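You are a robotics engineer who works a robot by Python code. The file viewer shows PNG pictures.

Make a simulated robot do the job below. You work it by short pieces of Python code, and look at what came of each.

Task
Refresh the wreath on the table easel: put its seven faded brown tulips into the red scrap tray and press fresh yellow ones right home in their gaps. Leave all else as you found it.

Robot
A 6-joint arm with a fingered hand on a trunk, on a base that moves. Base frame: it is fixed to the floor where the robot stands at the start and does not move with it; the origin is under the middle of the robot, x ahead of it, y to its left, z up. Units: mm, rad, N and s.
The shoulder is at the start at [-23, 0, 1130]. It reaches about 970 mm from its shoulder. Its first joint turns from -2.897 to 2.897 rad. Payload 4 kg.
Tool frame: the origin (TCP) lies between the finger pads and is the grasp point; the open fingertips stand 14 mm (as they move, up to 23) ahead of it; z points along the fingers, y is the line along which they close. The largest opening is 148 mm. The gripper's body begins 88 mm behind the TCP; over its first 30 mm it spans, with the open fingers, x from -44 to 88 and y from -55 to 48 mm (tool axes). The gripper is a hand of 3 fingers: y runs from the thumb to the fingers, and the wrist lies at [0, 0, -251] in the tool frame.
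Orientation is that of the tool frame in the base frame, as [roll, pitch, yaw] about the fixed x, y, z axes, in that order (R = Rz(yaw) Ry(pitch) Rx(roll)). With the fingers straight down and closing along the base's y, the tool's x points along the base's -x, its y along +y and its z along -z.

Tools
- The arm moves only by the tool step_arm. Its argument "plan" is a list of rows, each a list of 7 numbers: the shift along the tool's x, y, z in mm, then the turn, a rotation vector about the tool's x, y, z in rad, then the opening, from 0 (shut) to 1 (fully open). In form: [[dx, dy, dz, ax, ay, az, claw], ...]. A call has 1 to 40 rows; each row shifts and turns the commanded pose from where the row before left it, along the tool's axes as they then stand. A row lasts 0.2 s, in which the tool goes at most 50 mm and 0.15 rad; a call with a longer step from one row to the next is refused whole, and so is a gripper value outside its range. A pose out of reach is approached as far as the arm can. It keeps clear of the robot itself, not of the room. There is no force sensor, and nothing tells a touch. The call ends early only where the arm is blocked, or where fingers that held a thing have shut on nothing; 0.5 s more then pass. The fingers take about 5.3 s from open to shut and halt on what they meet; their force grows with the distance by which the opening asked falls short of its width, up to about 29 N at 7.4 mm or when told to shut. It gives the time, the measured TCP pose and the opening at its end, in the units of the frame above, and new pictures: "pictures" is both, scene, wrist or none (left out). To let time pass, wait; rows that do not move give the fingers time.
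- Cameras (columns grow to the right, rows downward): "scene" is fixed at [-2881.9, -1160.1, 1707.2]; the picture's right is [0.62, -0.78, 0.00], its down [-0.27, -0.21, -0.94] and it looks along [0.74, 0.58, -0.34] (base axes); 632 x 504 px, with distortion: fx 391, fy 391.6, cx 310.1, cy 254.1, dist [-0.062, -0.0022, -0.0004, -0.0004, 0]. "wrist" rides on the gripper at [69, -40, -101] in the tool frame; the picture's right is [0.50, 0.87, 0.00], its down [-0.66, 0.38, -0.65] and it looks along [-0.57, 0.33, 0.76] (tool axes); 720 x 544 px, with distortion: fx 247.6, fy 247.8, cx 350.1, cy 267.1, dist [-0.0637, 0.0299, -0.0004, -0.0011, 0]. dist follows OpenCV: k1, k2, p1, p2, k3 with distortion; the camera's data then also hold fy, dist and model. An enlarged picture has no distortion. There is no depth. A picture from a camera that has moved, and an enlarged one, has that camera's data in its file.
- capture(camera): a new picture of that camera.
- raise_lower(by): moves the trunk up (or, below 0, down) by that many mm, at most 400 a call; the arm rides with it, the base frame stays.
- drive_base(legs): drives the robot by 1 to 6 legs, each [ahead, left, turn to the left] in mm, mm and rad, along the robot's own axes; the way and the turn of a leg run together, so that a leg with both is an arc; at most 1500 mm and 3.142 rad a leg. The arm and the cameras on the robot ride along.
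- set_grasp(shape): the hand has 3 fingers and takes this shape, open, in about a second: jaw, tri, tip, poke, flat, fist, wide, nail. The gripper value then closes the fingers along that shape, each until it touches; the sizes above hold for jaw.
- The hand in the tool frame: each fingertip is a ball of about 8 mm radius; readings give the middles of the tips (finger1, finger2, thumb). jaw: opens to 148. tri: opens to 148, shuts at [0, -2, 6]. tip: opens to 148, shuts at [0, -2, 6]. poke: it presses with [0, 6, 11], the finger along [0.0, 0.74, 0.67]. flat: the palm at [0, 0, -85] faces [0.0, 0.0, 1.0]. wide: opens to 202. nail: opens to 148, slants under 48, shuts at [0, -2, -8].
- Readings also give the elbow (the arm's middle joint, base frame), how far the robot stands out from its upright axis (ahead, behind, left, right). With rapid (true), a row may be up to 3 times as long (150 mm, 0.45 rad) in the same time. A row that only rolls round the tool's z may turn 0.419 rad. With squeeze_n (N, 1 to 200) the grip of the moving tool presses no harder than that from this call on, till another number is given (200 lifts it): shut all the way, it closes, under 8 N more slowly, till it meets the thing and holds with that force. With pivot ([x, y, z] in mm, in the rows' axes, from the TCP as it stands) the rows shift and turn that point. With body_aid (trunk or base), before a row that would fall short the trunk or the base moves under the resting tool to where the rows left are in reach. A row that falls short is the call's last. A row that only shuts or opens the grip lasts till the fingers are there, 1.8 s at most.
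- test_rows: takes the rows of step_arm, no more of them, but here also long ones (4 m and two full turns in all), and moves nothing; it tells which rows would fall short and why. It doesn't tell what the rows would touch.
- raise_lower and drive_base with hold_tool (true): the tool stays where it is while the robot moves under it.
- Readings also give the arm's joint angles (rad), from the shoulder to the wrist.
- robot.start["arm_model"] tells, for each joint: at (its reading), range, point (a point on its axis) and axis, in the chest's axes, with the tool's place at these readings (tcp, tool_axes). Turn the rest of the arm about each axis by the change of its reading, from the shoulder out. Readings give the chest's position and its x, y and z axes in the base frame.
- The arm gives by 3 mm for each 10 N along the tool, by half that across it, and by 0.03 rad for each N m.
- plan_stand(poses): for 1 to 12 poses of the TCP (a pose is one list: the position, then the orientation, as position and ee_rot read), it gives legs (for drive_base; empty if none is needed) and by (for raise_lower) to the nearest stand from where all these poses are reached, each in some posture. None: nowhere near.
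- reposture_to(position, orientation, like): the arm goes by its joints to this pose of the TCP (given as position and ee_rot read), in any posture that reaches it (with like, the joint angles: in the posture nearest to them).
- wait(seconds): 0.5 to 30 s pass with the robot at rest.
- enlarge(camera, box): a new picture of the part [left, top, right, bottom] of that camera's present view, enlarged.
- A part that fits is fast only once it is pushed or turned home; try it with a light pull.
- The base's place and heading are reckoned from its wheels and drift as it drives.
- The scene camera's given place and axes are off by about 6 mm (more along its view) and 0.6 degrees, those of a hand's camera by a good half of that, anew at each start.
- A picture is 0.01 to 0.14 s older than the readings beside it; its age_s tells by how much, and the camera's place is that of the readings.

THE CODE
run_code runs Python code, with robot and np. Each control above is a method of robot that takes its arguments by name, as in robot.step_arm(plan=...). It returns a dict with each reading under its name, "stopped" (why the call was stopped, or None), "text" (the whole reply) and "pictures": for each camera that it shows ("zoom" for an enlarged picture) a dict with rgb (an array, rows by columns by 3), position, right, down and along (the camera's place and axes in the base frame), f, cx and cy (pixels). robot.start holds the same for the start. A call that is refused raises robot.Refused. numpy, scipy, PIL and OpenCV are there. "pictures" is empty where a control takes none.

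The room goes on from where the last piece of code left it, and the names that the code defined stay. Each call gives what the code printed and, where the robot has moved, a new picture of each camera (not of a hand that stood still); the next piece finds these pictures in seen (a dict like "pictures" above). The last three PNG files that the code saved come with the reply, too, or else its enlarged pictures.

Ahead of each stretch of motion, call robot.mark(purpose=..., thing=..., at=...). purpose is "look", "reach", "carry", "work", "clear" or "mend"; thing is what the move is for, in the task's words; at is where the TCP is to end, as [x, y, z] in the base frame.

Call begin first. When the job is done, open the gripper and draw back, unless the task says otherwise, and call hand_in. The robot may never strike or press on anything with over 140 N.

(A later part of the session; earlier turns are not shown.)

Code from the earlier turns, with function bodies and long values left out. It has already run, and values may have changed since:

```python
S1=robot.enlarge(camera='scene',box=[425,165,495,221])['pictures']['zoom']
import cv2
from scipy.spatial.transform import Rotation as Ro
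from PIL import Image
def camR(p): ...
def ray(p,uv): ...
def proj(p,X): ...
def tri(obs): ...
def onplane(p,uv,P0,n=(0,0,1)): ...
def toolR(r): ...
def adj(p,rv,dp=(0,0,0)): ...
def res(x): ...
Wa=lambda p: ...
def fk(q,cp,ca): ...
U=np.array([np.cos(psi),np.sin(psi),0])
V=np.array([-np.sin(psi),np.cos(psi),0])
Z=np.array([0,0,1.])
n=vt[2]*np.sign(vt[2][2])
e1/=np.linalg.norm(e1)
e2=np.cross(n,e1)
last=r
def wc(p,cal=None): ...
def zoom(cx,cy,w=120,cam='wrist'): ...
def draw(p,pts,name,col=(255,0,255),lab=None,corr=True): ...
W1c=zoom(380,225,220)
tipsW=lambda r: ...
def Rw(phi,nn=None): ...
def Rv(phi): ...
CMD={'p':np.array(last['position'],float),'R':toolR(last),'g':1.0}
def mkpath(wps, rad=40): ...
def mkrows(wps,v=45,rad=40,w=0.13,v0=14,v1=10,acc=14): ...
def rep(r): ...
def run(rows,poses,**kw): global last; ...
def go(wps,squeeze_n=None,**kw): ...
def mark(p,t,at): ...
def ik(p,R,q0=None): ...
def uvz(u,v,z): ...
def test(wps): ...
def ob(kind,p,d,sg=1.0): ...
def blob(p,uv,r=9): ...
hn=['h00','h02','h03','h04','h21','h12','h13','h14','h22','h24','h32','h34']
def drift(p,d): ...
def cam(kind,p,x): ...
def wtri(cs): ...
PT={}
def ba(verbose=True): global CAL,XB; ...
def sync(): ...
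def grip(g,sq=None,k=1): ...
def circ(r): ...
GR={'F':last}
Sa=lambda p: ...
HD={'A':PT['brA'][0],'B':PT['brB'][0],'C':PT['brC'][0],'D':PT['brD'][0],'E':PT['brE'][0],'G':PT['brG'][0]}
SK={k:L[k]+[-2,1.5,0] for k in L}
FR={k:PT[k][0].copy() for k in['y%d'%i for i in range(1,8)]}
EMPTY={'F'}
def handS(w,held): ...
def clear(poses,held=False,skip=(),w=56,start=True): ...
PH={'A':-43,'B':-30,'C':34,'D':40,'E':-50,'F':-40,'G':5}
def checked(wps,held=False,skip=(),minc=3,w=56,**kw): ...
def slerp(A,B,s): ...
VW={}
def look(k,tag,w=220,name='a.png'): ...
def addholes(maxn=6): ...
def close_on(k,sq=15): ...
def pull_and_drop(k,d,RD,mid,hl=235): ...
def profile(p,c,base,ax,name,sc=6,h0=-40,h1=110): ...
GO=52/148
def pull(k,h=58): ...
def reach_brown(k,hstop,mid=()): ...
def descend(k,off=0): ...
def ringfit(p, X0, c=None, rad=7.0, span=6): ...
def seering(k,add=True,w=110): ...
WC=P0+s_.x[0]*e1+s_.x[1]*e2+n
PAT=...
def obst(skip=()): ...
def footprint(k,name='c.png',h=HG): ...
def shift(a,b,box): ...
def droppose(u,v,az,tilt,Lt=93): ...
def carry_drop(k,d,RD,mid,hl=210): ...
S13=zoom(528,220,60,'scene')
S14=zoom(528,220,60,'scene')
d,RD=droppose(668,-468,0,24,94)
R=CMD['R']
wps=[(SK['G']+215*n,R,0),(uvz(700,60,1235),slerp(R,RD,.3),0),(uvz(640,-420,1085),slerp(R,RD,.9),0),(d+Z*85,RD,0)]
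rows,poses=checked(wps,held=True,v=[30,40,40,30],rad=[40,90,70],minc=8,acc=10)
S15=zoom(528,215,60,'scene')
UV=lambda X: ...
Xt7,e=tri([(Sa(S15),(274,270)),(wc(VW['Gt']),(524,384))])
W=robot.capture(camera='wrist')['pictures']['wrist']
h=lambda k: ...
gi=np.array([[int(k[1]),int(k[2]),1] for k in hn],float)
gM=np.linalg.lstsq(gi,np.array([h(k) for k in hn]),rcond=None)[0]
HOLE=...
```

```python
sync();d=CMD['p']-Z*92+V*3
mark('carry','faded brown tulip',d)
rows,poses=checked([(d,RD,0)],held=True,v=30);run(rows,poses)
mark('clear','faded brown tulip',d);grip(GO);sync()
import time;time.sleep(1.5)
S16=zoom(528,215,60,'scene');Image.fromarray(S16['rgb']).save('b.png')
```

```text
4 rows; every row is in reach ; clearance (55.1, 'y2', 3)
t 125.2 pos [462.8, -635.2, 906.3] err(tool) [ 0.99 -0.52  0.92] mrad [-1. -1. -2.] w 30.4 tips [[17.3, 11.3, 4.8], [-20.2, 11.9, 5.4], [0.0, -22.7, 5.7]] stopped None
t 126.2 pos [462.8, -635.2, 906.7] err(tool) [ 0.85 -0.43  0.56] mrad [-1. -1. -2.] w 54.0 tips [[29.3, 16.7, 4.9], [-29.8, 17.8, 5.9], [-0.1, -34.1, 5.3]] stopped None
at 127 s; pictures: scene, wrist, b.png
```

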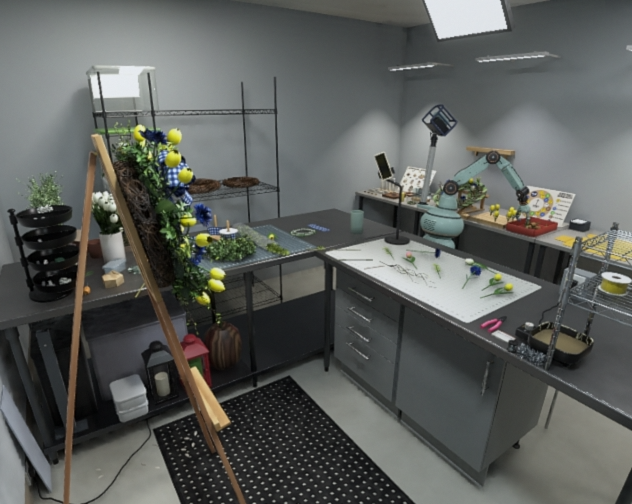

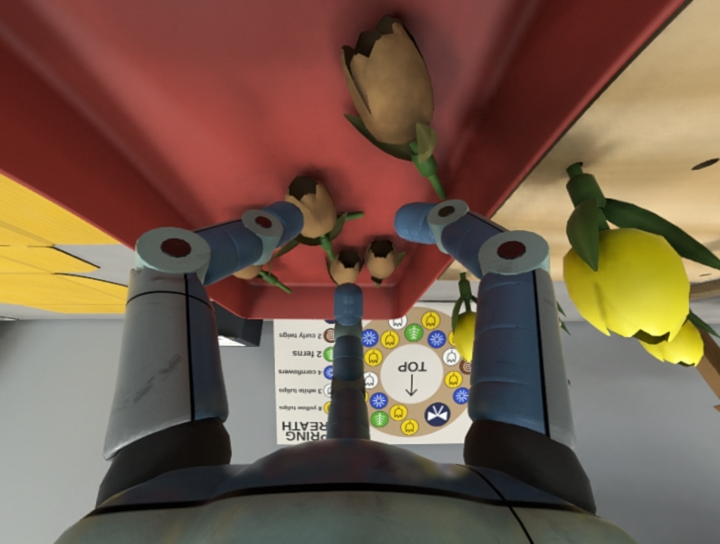

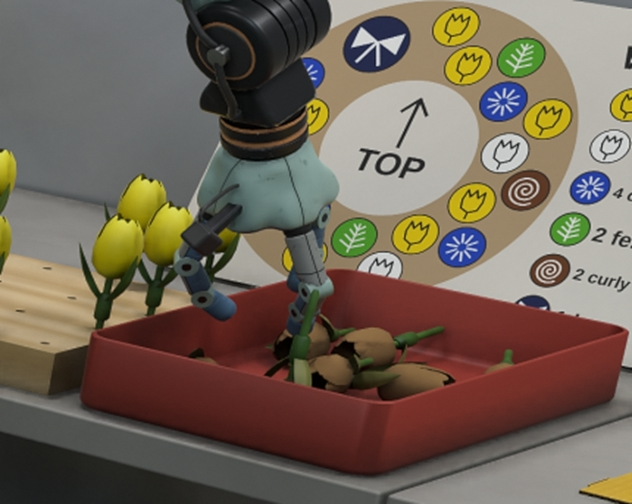

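```python
for nm,a,b in(('long',(482,135),(250,232)),('short',(260,130),(184,196))):
    X,e=tri([(wc(VW['Gy']),a),(wc(W1c),b)]);dd=UV(X-HOLE['y2']);print(nm,dd,np.degrees(np.arctan2(dd[1],dd[0])),e)
for k in FR: FR[k]=HOLE[k]+[3,-2,66]
print(list(range(-100,41,10)))
for k in FR: print(k,UV(FR[k]),[round(clear([(FR[k]+Z*h,Rv(ph),0) for h in(30,5)],skip=[k],start=False,w=52)[0]) for ph in range(-100,41,10)])
ims=[]
for i in range(3):
    z=zoom(528,219,24,'scene');ims.append(z['rgb'][:,150:480]);time.sleep(.5);print(z['age_s'])
Image.fromarray(np.hstack(ims)).save('a.png')
for z in(935,940,945,950): print('E tip',UV(onplane(Sa(S16),(315,292),z)),'sleeve',UV(onplane(Sa(S16),(302,346),z-42)))
```

```text
long [-10.44  22.33  71.69] 115.05178590659419 [0.7806694962714795, 0.7806694962714227]
short [ -9.93 -25.47  69.42] -111.29404540822398 [0.6166863712510204, 0.6166863712510199]
[-100, -90, -80, -70, -60, -50, -40, -30, -20, -10, 0, 10, 20, 30, 40]
y1 [ 548.65 -271.52  921.59] [37, 32, 29, 28, 30, 34, 41, 48, 55, 59, 51, 44, 37, 32, 29]
y2 [ 623.04 -340.03  921.55] [31, 38, 31, 23, 17, 11, 7, 5, 7, 11, 17, 24, 31, 38, 31]
y3 [ 698.04 -340.54  921.24] [7, 5, 7, 11, 17, 11, 7, 5, 7, 11, 16, 11, 7, 5, 7]
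y4 [ 773.05 -341.04  920.93] [7, 5, 5, 1, -1, 1, 5, 12, 19, 23, 16, 11, 7, 5, 5]
y5 [ 773.66 -273.03  920.66] [5, 11, 18, 26, 30, 25, 18, 11, 5, 0, -1, 1, 5, 11, 18]
y6 [ 699.89 -136.5   920.45] [31, 38, 31, 23, 17, 11, 7, 5, 7, 11, 17, 24, 31, 38, 31]
y7 [ 774.9  -137.    920.14] [7, 5, 7, 11, 17, 24, 31, 38, 31, 23, 16, 11, 7, 5, 7]
0.075
0.075
0.075
E tip [ 569.4  -528.26  935.  ] sleeve [ 564.66 -528.88  893.  ]
E tip [ 549.99 -537.7   940.  ] sleeve [ 546.29 -537.83  898.  ]
E tip [ 530.58 -547.14  945.  ] sleeve [ 527.91 -546.78  903.  ]
E tip [ 511.16 -556.58  950.  ] sleeve [ 509.54 -555.72  908.  ]
at 127 s; pictures: a.png
```

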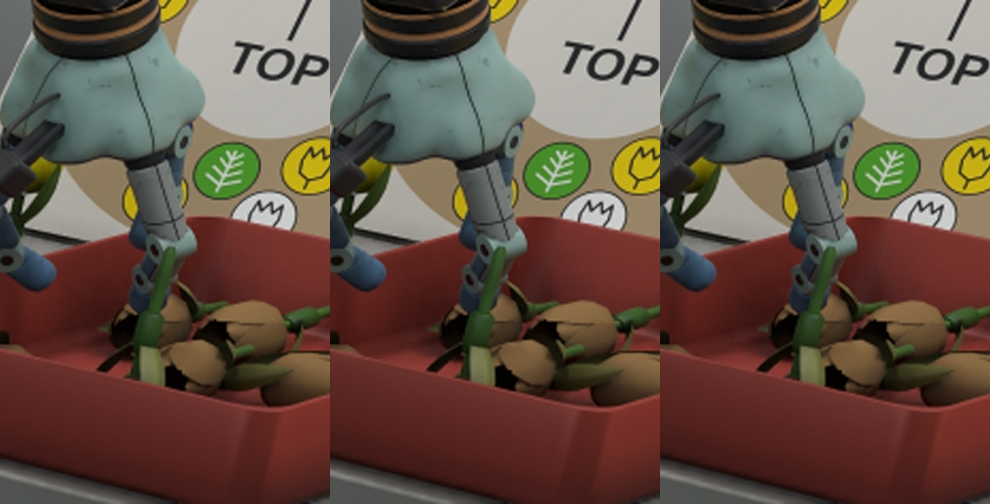

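```python
dr=0.9*U+0.437*V;Es=uvz(538,-543,928);Rn=Rv(-4)
wps=[(uvz(615,-480,992),slerp(CMD['R'],Rn,.3),GO),(Es-84*dr+Z*62,Rn,GO),(Es-84*dr,Rn,GO)]
FR['Eup']=uvz(538,-543,922)
rows,poses=checked(wps,v=[35,45,25],rad=[45,35],w=52);del FR['Eup']
mark('mend','faded brown tulip standing on end in the scrap tray',Es);run(rows,poses)
VW['n']=zoom(350,250,260);S17=zoom(520,215,50,'scene')
draw(VW['n'],[Es+Z*15,Es-Z*80],'a.png');draw(Sa(S17),[Es+Z*15],'b.png',corr=False)
```

```text
10 rows; every row is in reach ; clearance (13.6, 'Eup', 9)
t 129.3 pos [265.0, -690.9, 930.6] err(tool) [ 2.51 -0.19 -2.59] mrad [-4.  3.  4.] w 54.5 tips [[29.3, 16.7, 4.9], [-29.8, 17.8, 5.9], [-0.1, -34.1, 5.3]] stopped None
at 129 s; pictures: scene, wrist, a.png, b.png
```

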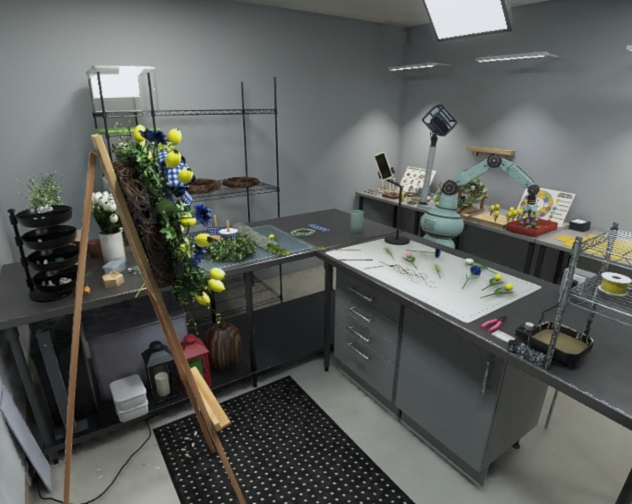

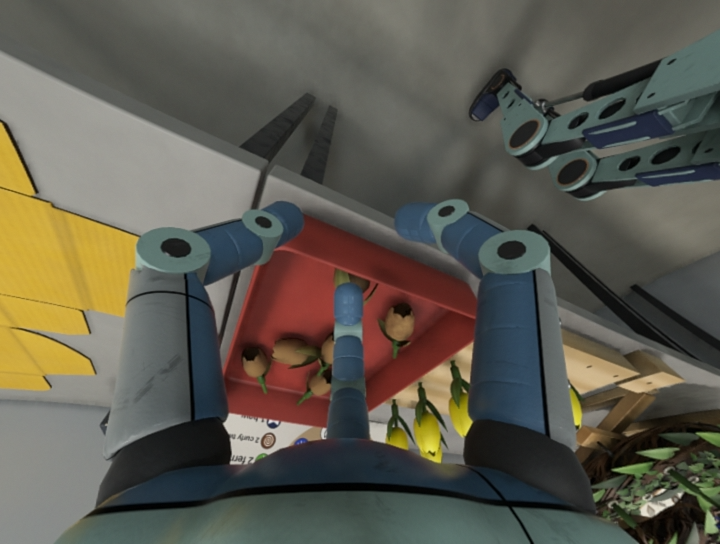

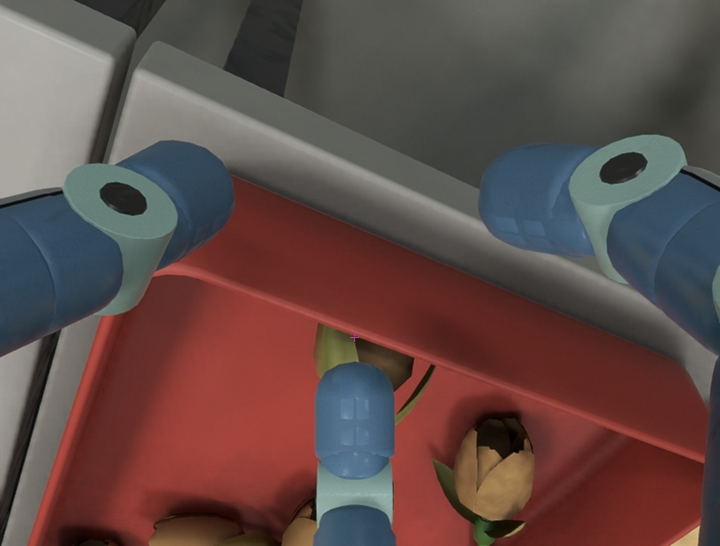

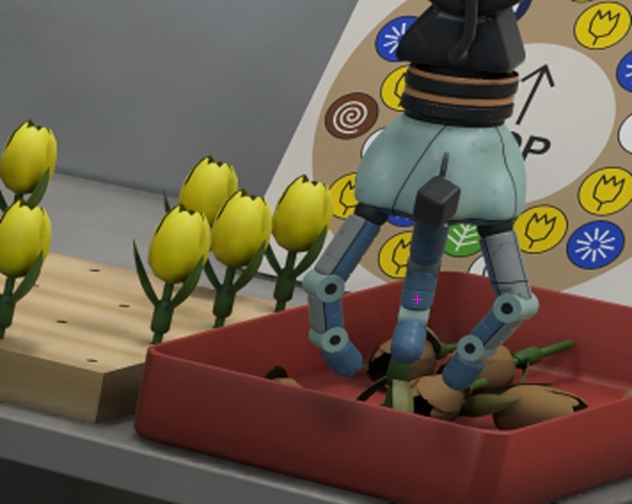

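```python
sync()
go([(Es+12*dr-Z*4,Rn,GO)],v=16,v0=12,v1=14)
def reach_fresh(y,mid,ph=-30,hs=58,rad=60,v=45):
    R=Rv(ph)
    wps=[(m,slerp(CMD['R'],R,s_),GO) for m,s_ in mid]+[(FR[y]+Z*(hs+35),R,GO),(FR[y]+Z*hs,R,GO)]
    rows,poses=checked(wps,skip=[],rad=(list(rad) if not np.isscalar(rad) else [rad]*len(mid))+[45],v=(list(v) if not np.isscalar(v) else [v]*len(mid))+[45,25],w=52,v1=8,minc=2)
    mark('reach','fresh yellow tulip',FR[y]+Z*5);run(rows,poses)
def lookf(y,tag,name='a.png'):
    W=robot.capture(camera='wrist')['pictures']['wrist']
    z=zoom(*proj(wc(W),FR[y]-15*Z),220);VW[y+tag]=z
    draw(z,[FR[y],HOLE[y]],name);print(proj(wc(z),[FR[y],HOLE[y]]),z['f'])
reach_fresh('y1',[(Es+20*dr+Z*75+V*20,.2)])
lookf('y1','h');addholes()
S18=zoom(522,215,60,'scene');Image.fromarray(S18['rgb']).save('b.png');draw(VW['y1h'],[FR['y1'],HOLE['y1']],'a.png')
```

```text
t 131.2 pos [363.7, -677.1, 924.1] err(tool) [-1.06  0.86 -0.1 ] mrad [ 5. -6. -5.] w 54.5 tips [[29.3, 16.7, 4.9], [-29.8, 17.8, 5.9], [-0.1, -34.1, 5.3]] stopped None
10 rows; every row is in reach ; clearance (30.0, 'y1', 9)
t 133.7 pos [444.1, -421.9, 978.1] err(tool) [-0.23  2.58  1.48] mrad [5. 1. 2.] w 54.5 tips [[29.3, 16.7, 4.9], [-29.8, 17.8, 5.9], [-0.1, -34.1, 5.3]] stopped None
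[[359.44 309.63]
 [367.4  187.35]] 788.2
[('h00', array([ 1.7, -0.9])), ('h02', array([ 1.8, -0.9])), ('h03', array([ 2.1, -1. ])), ('h04', array([ 2.8, -1.1]))]
at 134 s; pictures: scene, wrist, b.png, a.png
```

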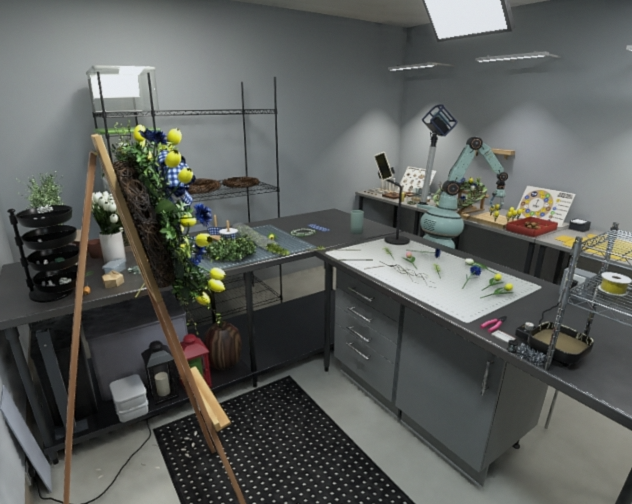

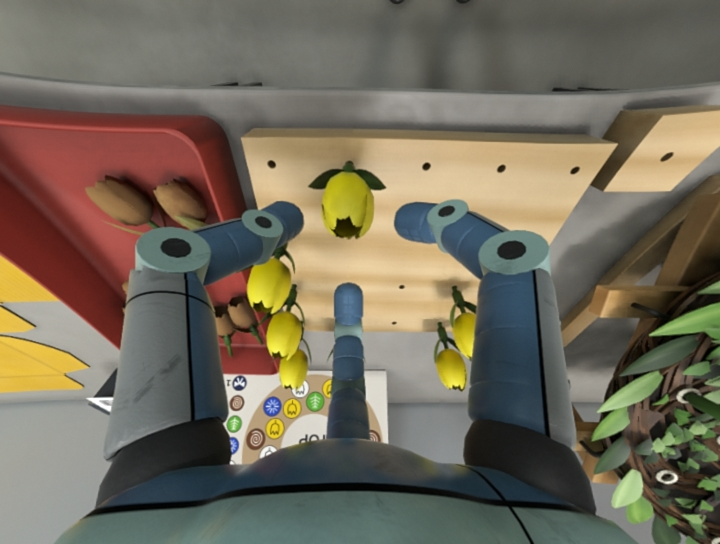

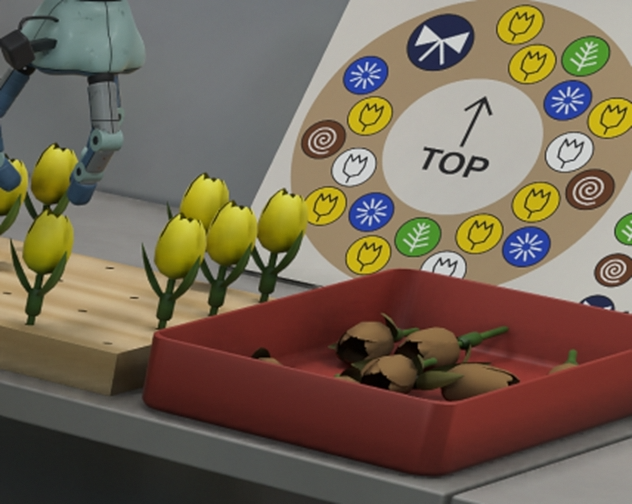

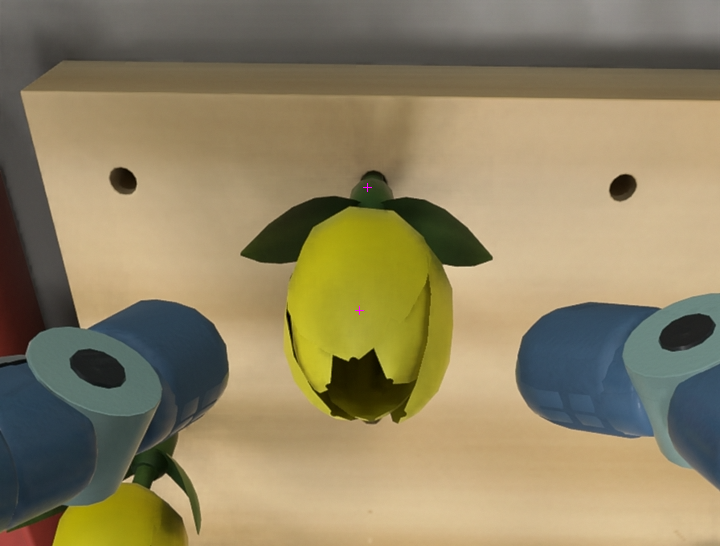

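```python
def yellow_c(p,X):
    im=p['rgb'].astype(float);m=((im[...,0]>70)&(im[...,2]<.42*im[...,0])&(im[...,1]>.8*im[...,0])&(im[...,1]<1.15*im[...,0])).astype(np.uint8)
    m=cv2.morphologyEx(m,cv2.MORPH_CLOSE,np.ones((7,7),np.uint8));k,lab=cv2.connectedComponents(m)
    u,v=proj(wc(p),X);l=lab[int(v)-15,int(u)];assert l>0
    ys,xs=np.nonzero(lab==l);hull=cv2.convexHull(np.c_[xs,ys].astype(np.int32));M=cv2.moments(hull)
    return np.array([M['m10']/M['m00'],M['m01']/M['m00']]),(xs.max()-xs.min(),ys.max()-ys.min())
def take_fresh(y,sq=10,hz=74.5):
    uv,sz=yellow_c(VW[y+'h'],FR[y]);X=onplane(wc(VW[y+'h']),uv,HOLE[y][2]+68.5);print('head',uv,sz,UV(X-HOLE[y]))
    assert np.linalg.norm((X-FR[y])[:2])<6
    tgt=np.r_[(X-1.2*U)[:2],HOLE[y][2]+hz];R=Rv(-30);sync()
    rows,poses=checked([(tgt+Z*34,R,GO),(tgt,R,GO)],skip=[y],v=[16,16],rad=8,v1=6,v0=10,w=52);run(rows,poses)
    VW[y+'g']=zoom(350,240,240)
    grip(0,sq);print(circ(last));GR[y]=last;VW[y+'c']=zoom(350,240,240)
    draw(VW[y+'g'],[],'a.png');draw(VW[y+'c'],[],'b.png')
    assert 20<circ(last)[1]<27
take_fresh('y1')
S19=zoom(497,208,40,'scene');Image.fromarray(S19['rgb']).save('c.png');draw(VW['y1g'],[],'a.png');draw(VW['y1c'],[],'b.png')
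```

```text
head [367.79 317.09] (np.int64(168), np.int64(216)) [ 3.91  0.78 68.5 ]
4 rows; every row is in reach ; clearance (50.5, 'y2', 3)
t 135.0 pos [442.6, -421.6, 930.1] err(tool) [-0.54  0.49 -0.01] mrad [3. 1. 2.] w 53.0 tips [[27.7, 16.8, 4.9], [-28.0, 15.6, 4.8], [0.7, -32.5, 4.8]] stopped None
t 136.3 pos [442.2, -421.6, 930.4] err(tool) [-0.27  0.2  -0.31] mrad [ 5. -1.  2.] w 35.8 tips [[18.9, 11.9, 3.7], [-19.1, 12.1, 5.4], [-0.3, -25.0, 4.8]] stopped None
(array([-0.17, -1.62,  4.63]), np.float64(23.378712592467554), array([ 441.11, -422.84,  925.77]))
at 136 s; pictures: scene, wrist, c.png, a.png, b.png
```

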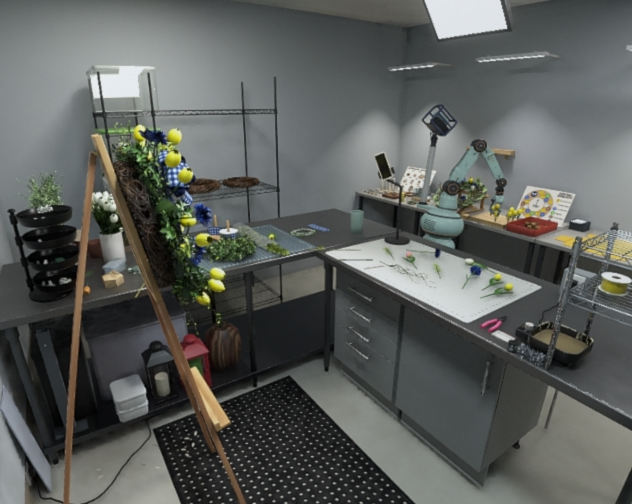

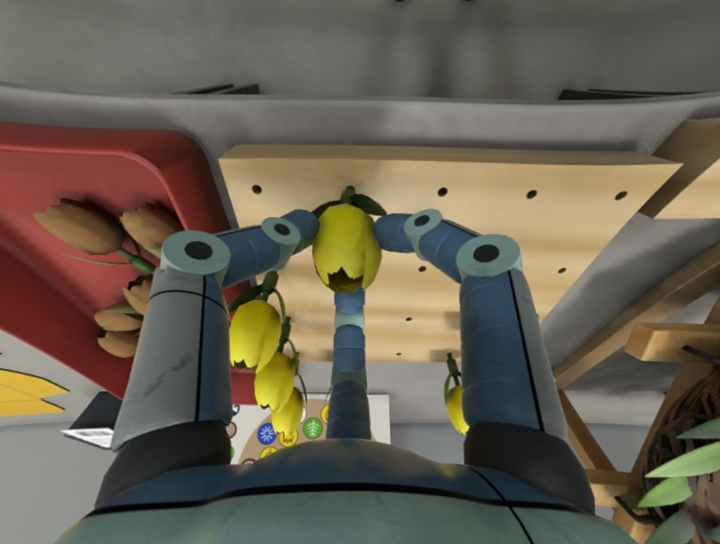

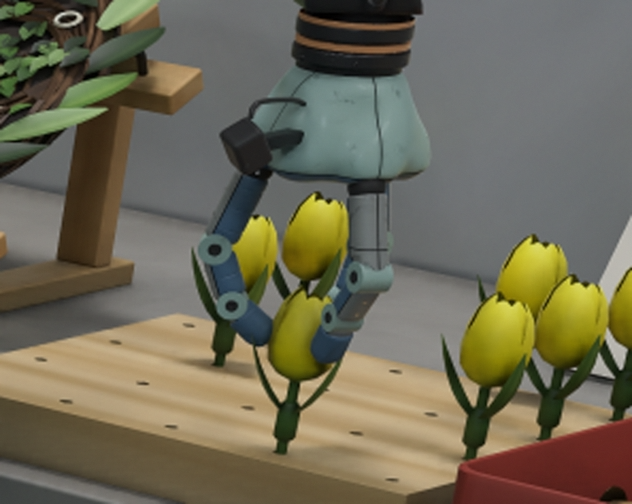

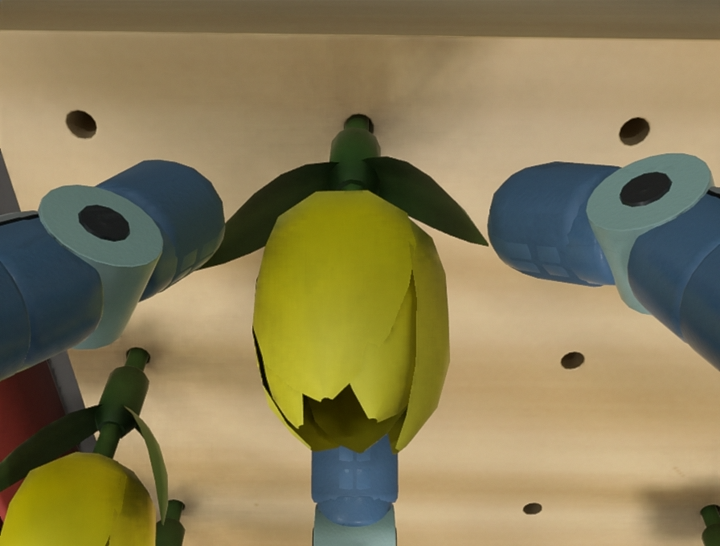

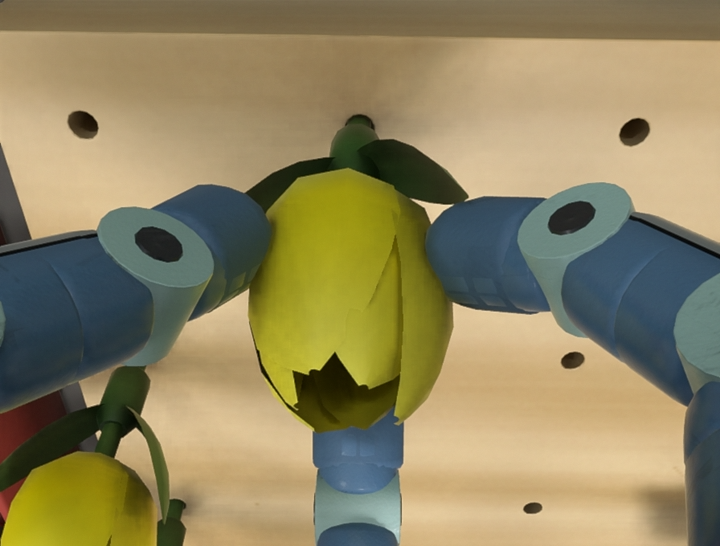

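```python
WC=WC+.6*n
for k in 'ABCDEFG': SK[k]=PAT[k]+.6*n
for k in 'ABCEFG':
    dd=PT['br%s_s'%k][0]-SK[k];SK[k]=SK[k]+.6*(dd-n*(dd@n))
PH.update({'F':-35})
def carry_fresh(y,k,mid,hl=215,hh=122):
    p0=CMD['p'].copy();R0=CMD['R'];R=Rw(PH[k]);EMPTY.add(y)
    wps=[(p0+Z*36,R0,0)]+[(m,slerp(R0,R,s_),0) for m,s_ in mid]+[(SK[k]+hl*n,R,0),(SK[k]+hh*n,R,0)]
    rows,poses=checked(wps,held=True,v=[14,35]+[42]*len(mid)+[28],rad=[6]+[70]*len(mid)+[40],v0=6,v1=6,acc=11,minc=4)
    mark('carry','fresh yellow tulip',SK[k]+68*n);run(rows,poses)
def hoverlook(k,tag='i'):
    VW[k+tag]=zoom(350,240,240);VW[k+tag+'2']=zoom(350,182,100)
    X,uv,sc=ringfit(VW[k+tag+'2'],SK[k]);print('ring',np.array([(X-SK[k])@e1,(X-SK[k])@e2]),uv,round(sc,2),circ(last)[:2])
    c=circ(last)[0];nom=np.array(last['position'])+toolR(last)@np.r_[0,0,c[2]+94]
    draw(VW[k+tag],[],'a.png');draw(VW[k+tag+'2'],[X,nom],'b.png');print('nominal tip px',proj(wc(VW[k+tag+'2']),nom));return X
carry_fresh('y1','F',[(FR['y1']+Z*150+V*20+U*20,.2)],hl=185)
XR=hoverlook('F')
S20=zoom(478,184,40,'scene');Image.fromarray(S20['rgb']).save('c.png');XR=hoverlook('F')
```

```text
19 rows; every row is in reach ; clearance (39.9, 'c4', 18)
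t 140.5 pos [755.1, -157.7, 1129.4] err(tool) [ 1.42  0.62 -0.32] mrad [-4. -1. -2.] w 34.8 tips [[18.4, 11.4, 4.8], [-18.5, 11.1, 5.0], [0.2, -26.6, 6.3]] stopped None
ring [-0.75  0.87] [345.39 206.81] 0.72 (array([ 0.07, -3.18,  5.37]), np.float64(23.422352794182775))
nominal tip px [351.24 266.74]
ring [-0.75  0.87] [345.39 206.81] 0.69 (array([ 0.07, -3.18,  5.37]), np.float64(23.422352794182775))
nominal tip px [351.24 266.74]
at 140 s; pictures: scene, wrist, c.png, a.png, b.png
```

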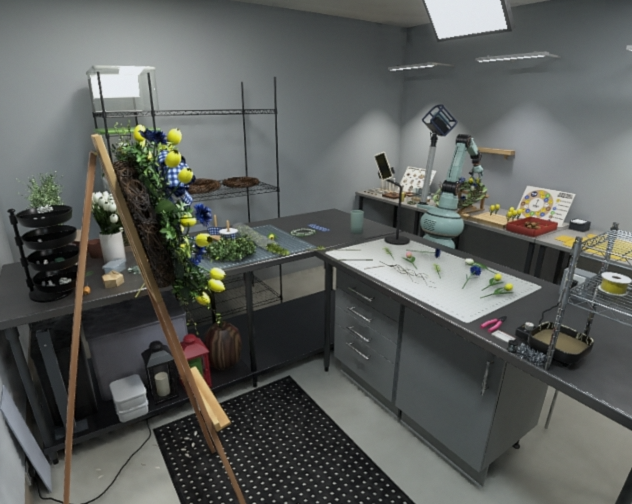

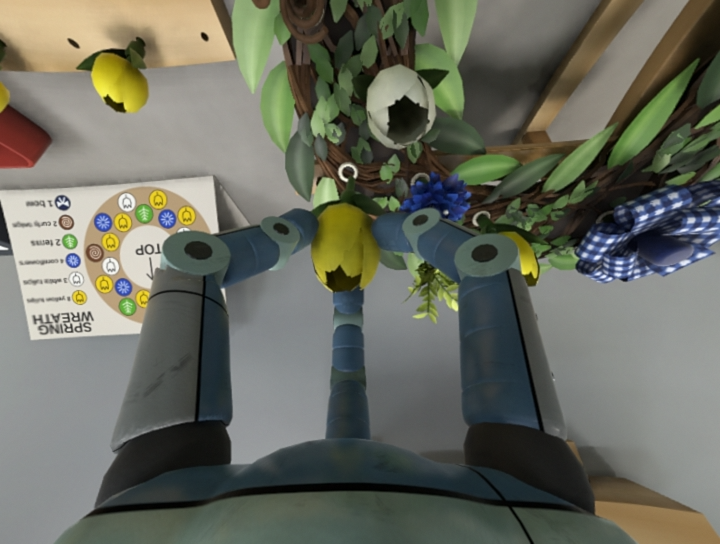

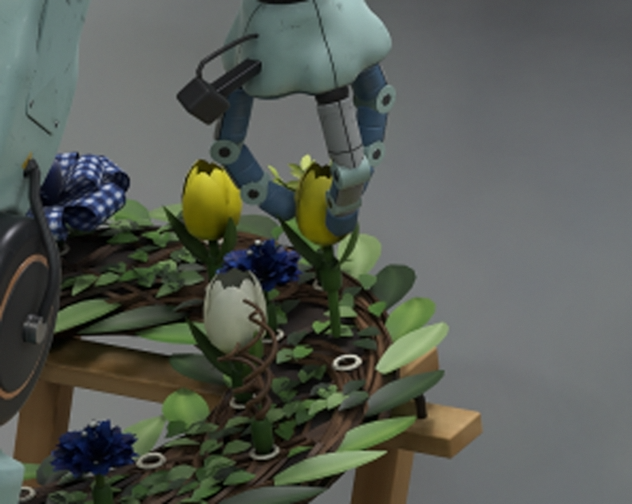

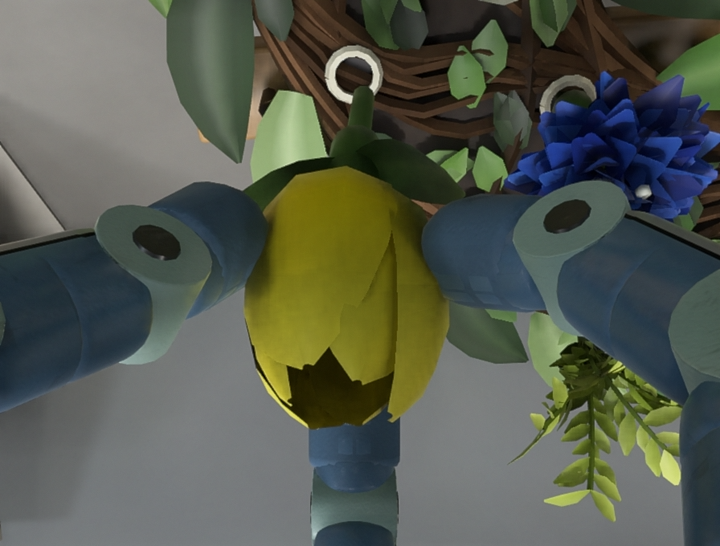

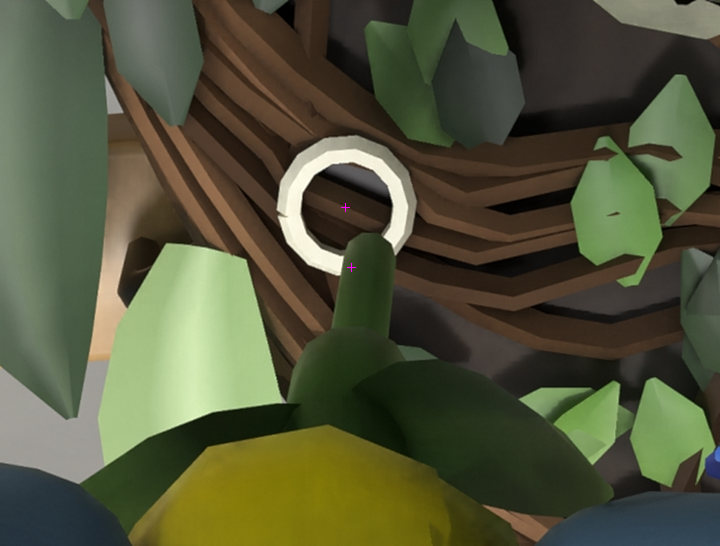

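```python
def totool(X): return toolR(last).T@(X-np.array(last['position']))
Xt,e=tri([(Sa(S20),(336,335)),(wc(VW['Fi2']),(370,254))]);print('tri tip',totool(Xt),e)
Xr,e=tri([(Sa(S20),(347,362)),(wc(VW['Fi2']),(346,206))]);print('tri ring',totool(Xr),e,totool(XR),(Xt-Xr)@n)
def tip_tool(p,uv,zt=100):
    R=toolR(last);return totool(onplane(wc(p),uv,np.array(last['position'])+R[:,2]*zt,R[:,2]))
tt=tip_tool(VW['Fi2'],(370,254));print(tt)
print('sleeve bottom',tip_tool(VW['Fi2'],(352,385),65))
```

```text
tri tip [  1.4    1.86 102.99] [0.2198096695652101, 0.21980966956514875]
tri ring [ -2.09   0.28 123.63] [0.2508586620645186, 0.25085866206484886] [ -1.55   0.05 122.33] 20.64076564712912
[  2.15   1.24 100.  ]
sleeve bottom [ 1.37 -0.71 65.  ]
at 140 s; pictures: none, as the robot has not moved
```

```python
def aligned(tt,hc,XR,h):
    R=toolR(last);a=R@(tt-hc);a/=np.linalg.norm(a);ax=np.cross(a,-n);R2=Ro.from_rotvec(ax/np.linalg.norm(ax)*np.arcsin(np.linalg.norm(ax))).as_matrix()@R
    return XR+h*n-R2@tt,R2
tt=np.array([1.6,1.7,102.]);hc=np.array([0,-2.6,5.])
sync();p,R=aligned(tt,hc,XR,2.5)
go([(p,R,0)],v=10,v0=8,v1=5)
XR=hoverlook('F','j')
```

```text
t 141.3 pos [764.1, -159.2, 1115.9] err(tool) [ 0.1  -0.77 -1.79] mrad [ 1. -5. -3.] w 34.8 tips [[18.4, 11.4, 4.8], [-18.5, 11.1, 5.0], [0.2, -26.6, 6.3]] stopped None
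ring [-0.62  1.12] [374.55 241.83] 0.72 (array([ 0.07, -3.18,  5.37]), np.float64(23.422352794182775))
nominal tip px [347.12 266.06]
at 141 s; pictures: scene, wrist, a.png, b.png
```

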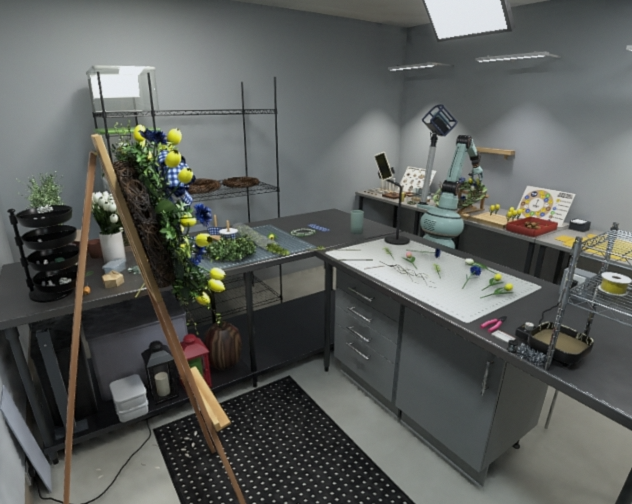

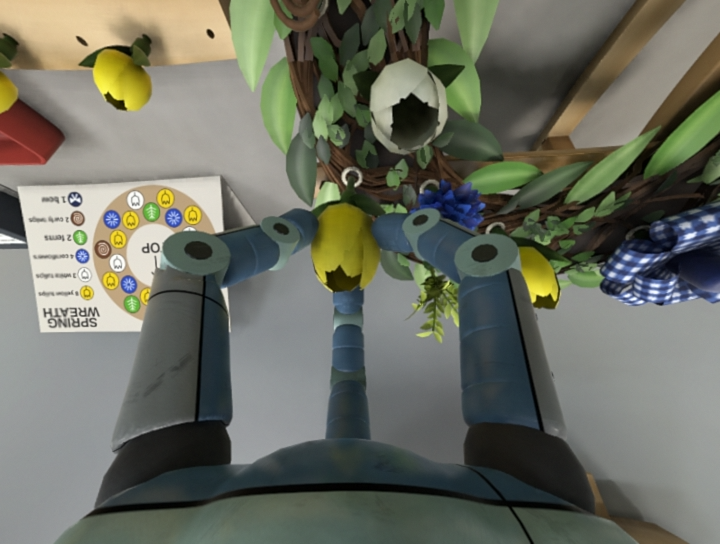

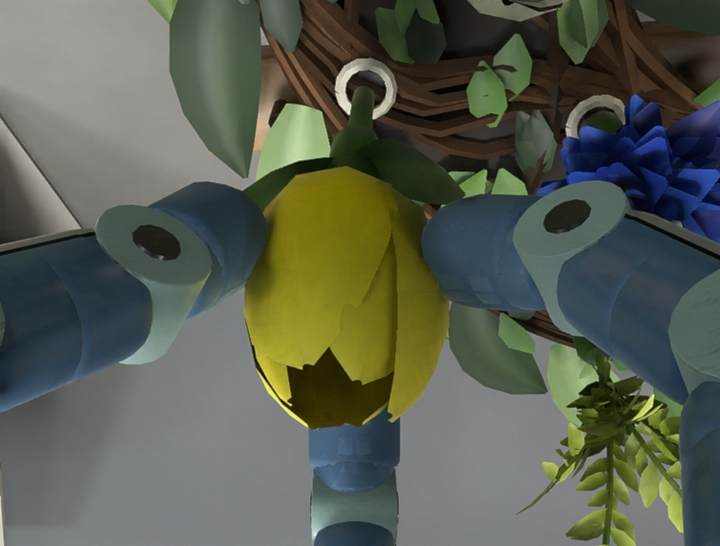

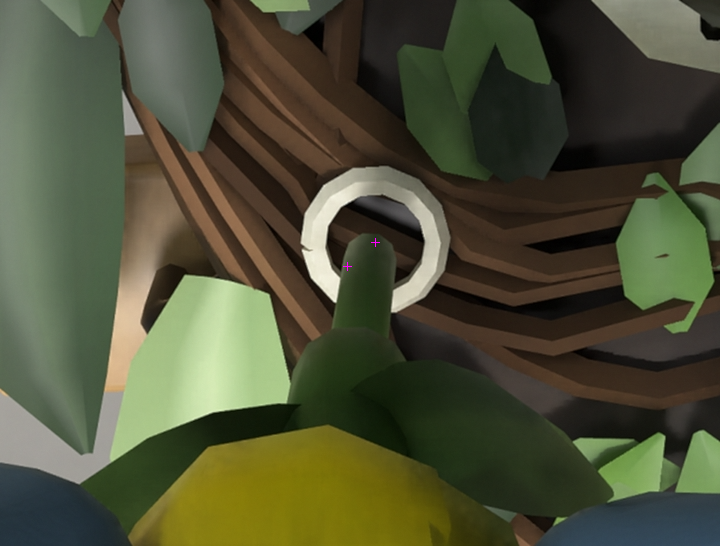

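```python
def hgt(k): return round(float((np.array(last['position'])-SK[k])@n),1),round(float((CMD['p']-SK[k])@n),1)
def sprof(k,w=30):
    S=robot.start['pictures']['scene'];z=zoom(*proj(Sa(S),SK[k]+40*n),w,'scene');return profile(z,Sa(z),SK[k],n,None,sc=5,h0=-20)
def wprof(k):
    W=robot.capture(camera='wrist')['pictures']['wrist'];z=zoom(*proj(wc(W),SK[k]+50*n),200);return profile(z,wc(z),SK[k],n,None,sc=5,h0=-20)
sync()
mark('work','fresh yellow tulip',CMD['p']-38*n)
go([(CMD['p']-n*30,CMD['R'],0)],v=7,v0=5,v1=4);print(hgt('F'))
im=np.hstack([sprof('F'),sprof('wr')]);XR=hoverlook('F','k');Image.fromarray(im).save('c.png')
```

```text
t 142.8 pos [773.7, -163.4, 1091.8] err(tool) [-0.43 -1.25 -3.68] mrad [ 0. -2. -0.] w 36.5 tips [[18.0, 9.5, 4.2], [-18.8, 10.6, 4.1], [-0.7, -25.5, 5.1]] stopped None
(80.1, 76.3)
ring [0.12 0.13] [365.71 332.44] 0.51 (array([-0.79, -2.96,  4.47]), np.float64(22.543188628193377))
nominal tip px [344.58 274.3 ]
at 143 s; pictures: scene, wrist, a.png, b.png, c.png
```

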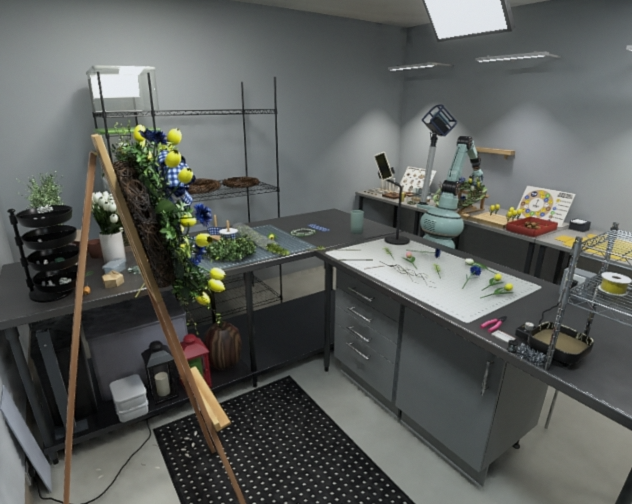

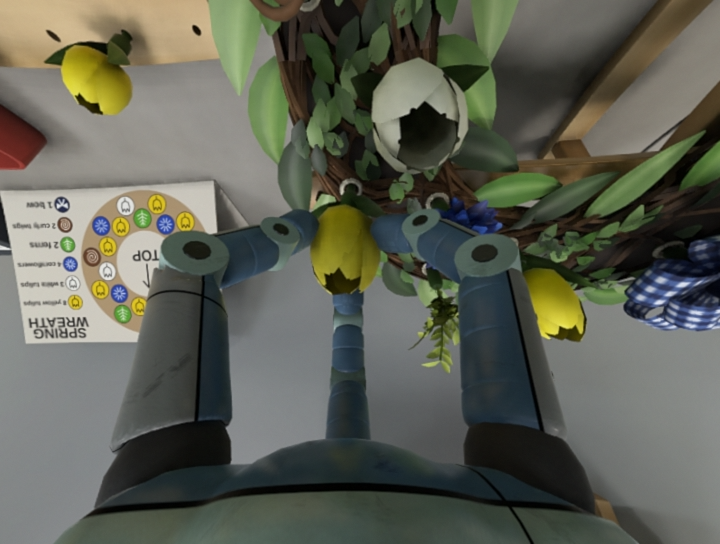

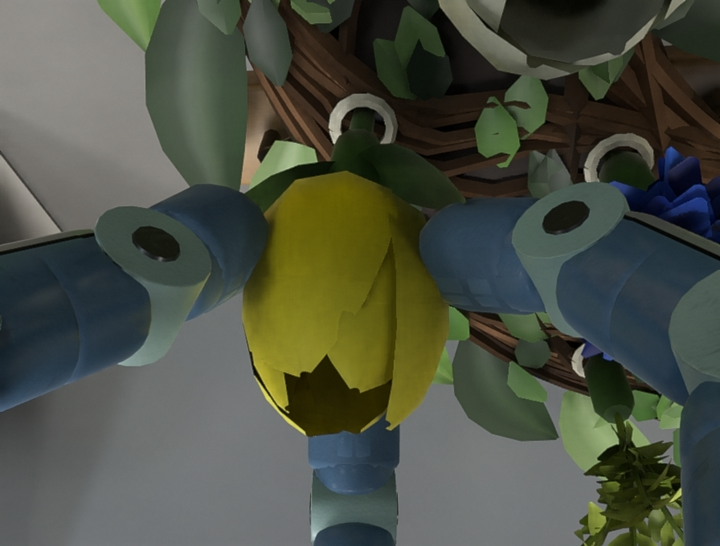

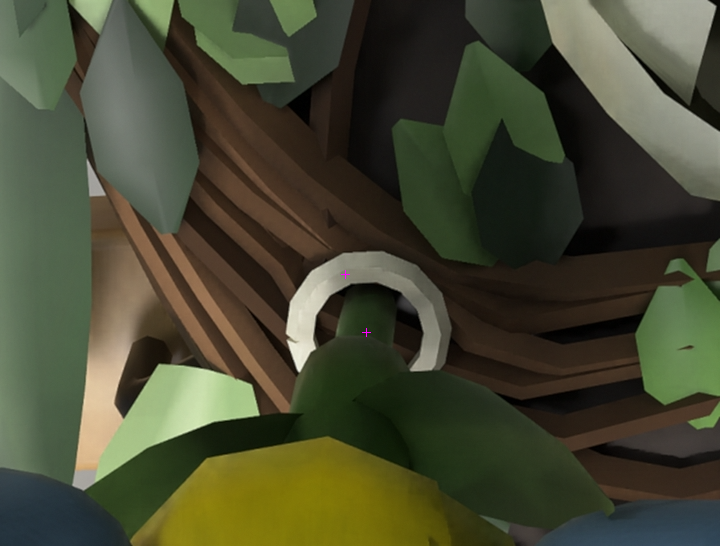

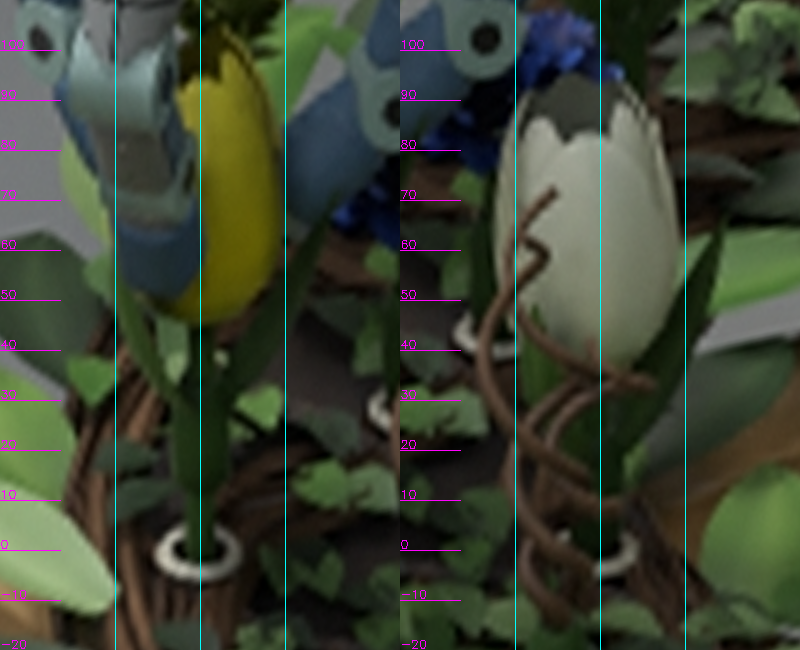

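```python
go([(CMD['p']-n*12,CMD['R'],0)],v=3,v0=1.5,v1=2,acc=1,squeeze_n=20);print(hgt('F'))
im=np.hstack([sprof('F'),sprof('wr'),sprof('yel')]);XR=hoverlook('F','l');Image.fromarray(im).save('c.png')
```

```text
t 144.1 pos [779.3, -163.3, 1078.5] err(tool) [ 1.14 -0.01 -1.46] mrad [-0. -0.  0.] w 37.4 tips [[16.1, 9.9, 4.3], [-18.0, 10.2, 3.7], [0.1, -24.4, 5.4]] stopped None
(65.8, 64.3)
ring [ 0.25 -0.25] [353.06 384.26] 0.33 (array([-1.06, -2.97,  4.47]), np.float64(21.456655178306296))
nominal tip px [356.63 264.73]
at 144 s; pictures: scene, wrist, a.png, b.png, c.png
```

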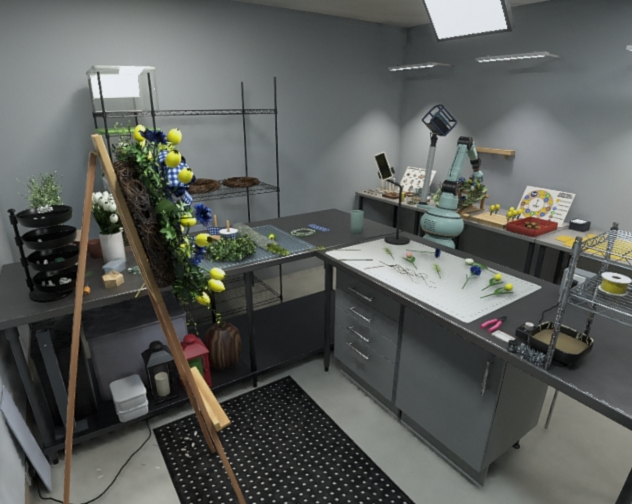

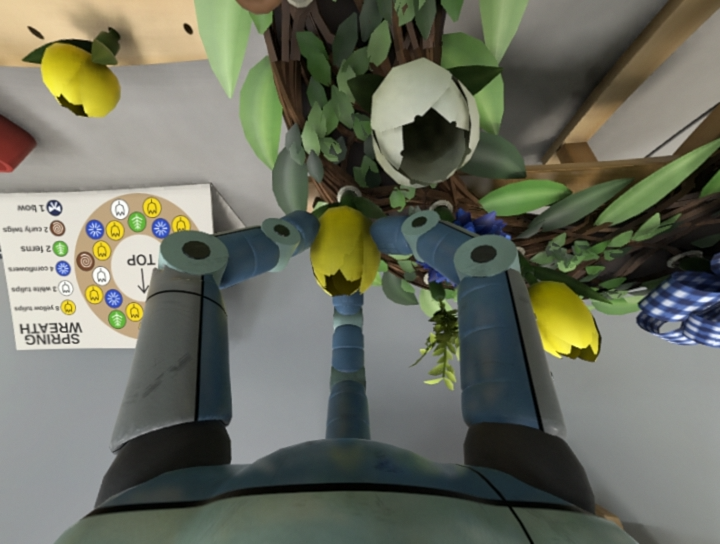

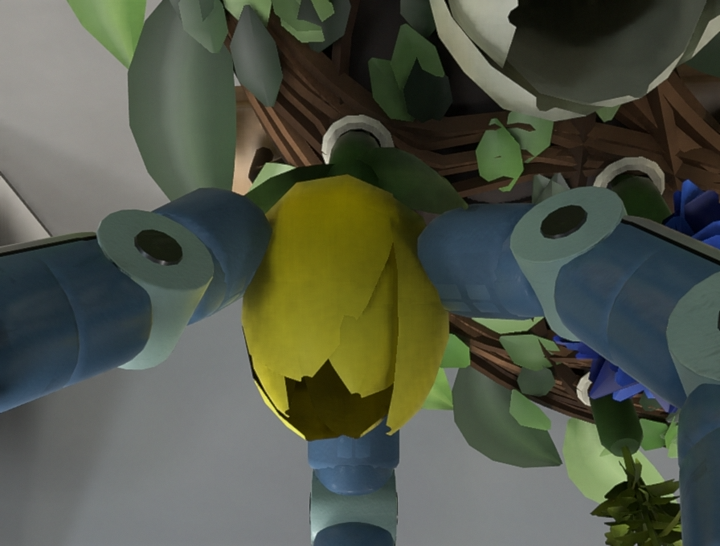

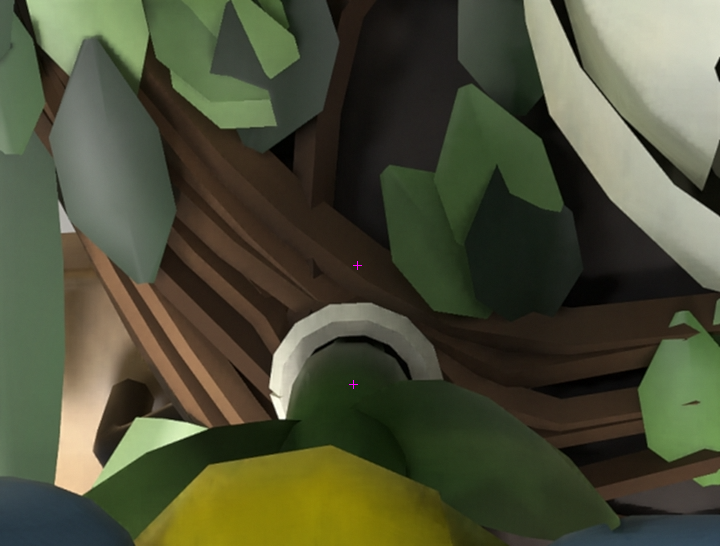

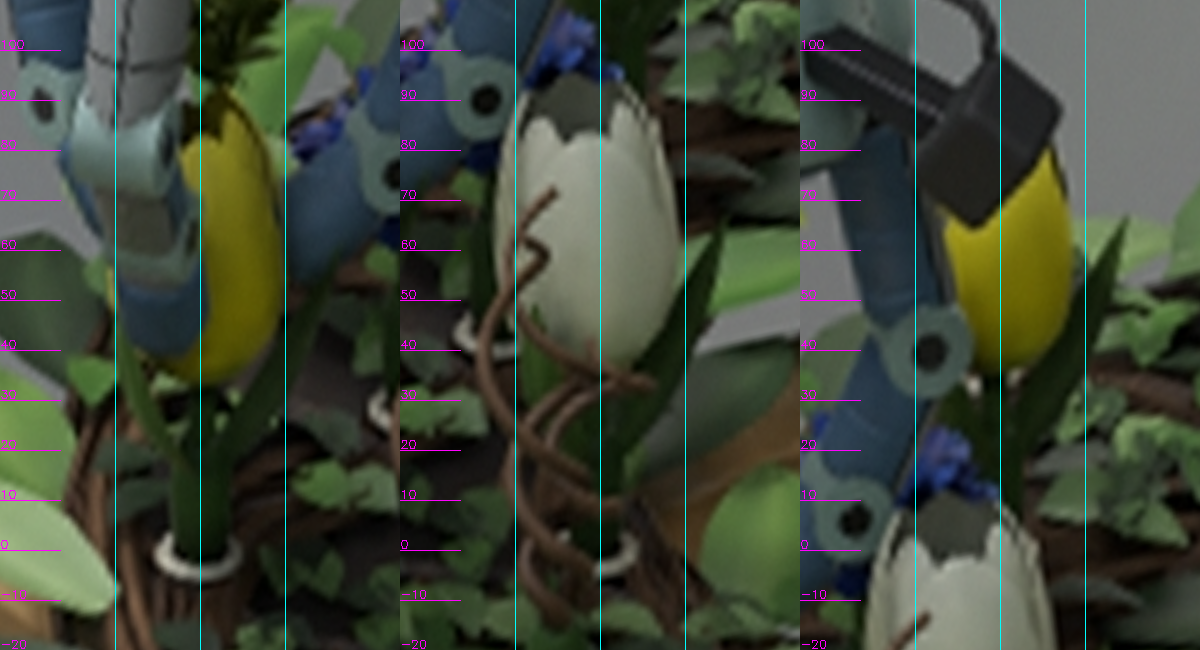

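```python
def lightpull(dist=6.):
    R=CMD['R'];steps=np.array([.5,.8,1.2,1.5,1.2,.8]);steps*=dist/steps.sum()
    rows=[[float(x) for x in np.r_[R.T@n*s_,0,0,0,0]] for s_ in steps]
    mark('work','fresh yellow tulip',CMD['p']+dist*n)
    run(rows,[(CMD['p']+dist*n,R,0)],squeeze_n=5)
a=sprof('F')
lightpull();print(hgt('F'))
im=np.hstack([a,sprof('F'),profile(S1,Sa(S1),SK['F'],n,None,sc=5,h0=-20)]);XR=hoverlook('F','m');Image.fromarray(im).save('c.png')
```

```text
t 145.6 pos [779.3, -165.4, 1080.9] err(tool) [-1.2  -0.59  2.69] mrad [-2. -0. -0.] w 36.0 tips [[21.2, 11.1, 5.2], [-20.4, 10.6, 4.8], [0.3, -26.1, 5.1]] stopped None
(67.7, 70.3)
ring [-0.5   0.25] [358.19 369.02] 0.33 (array([ 0.55, -1.77,  5.03]), np.float64(24.33099952654611))
nominal tip px [338.24 266.95]
at 146 s; pictures: scene, wrist, a.png, b.png, c.png
```

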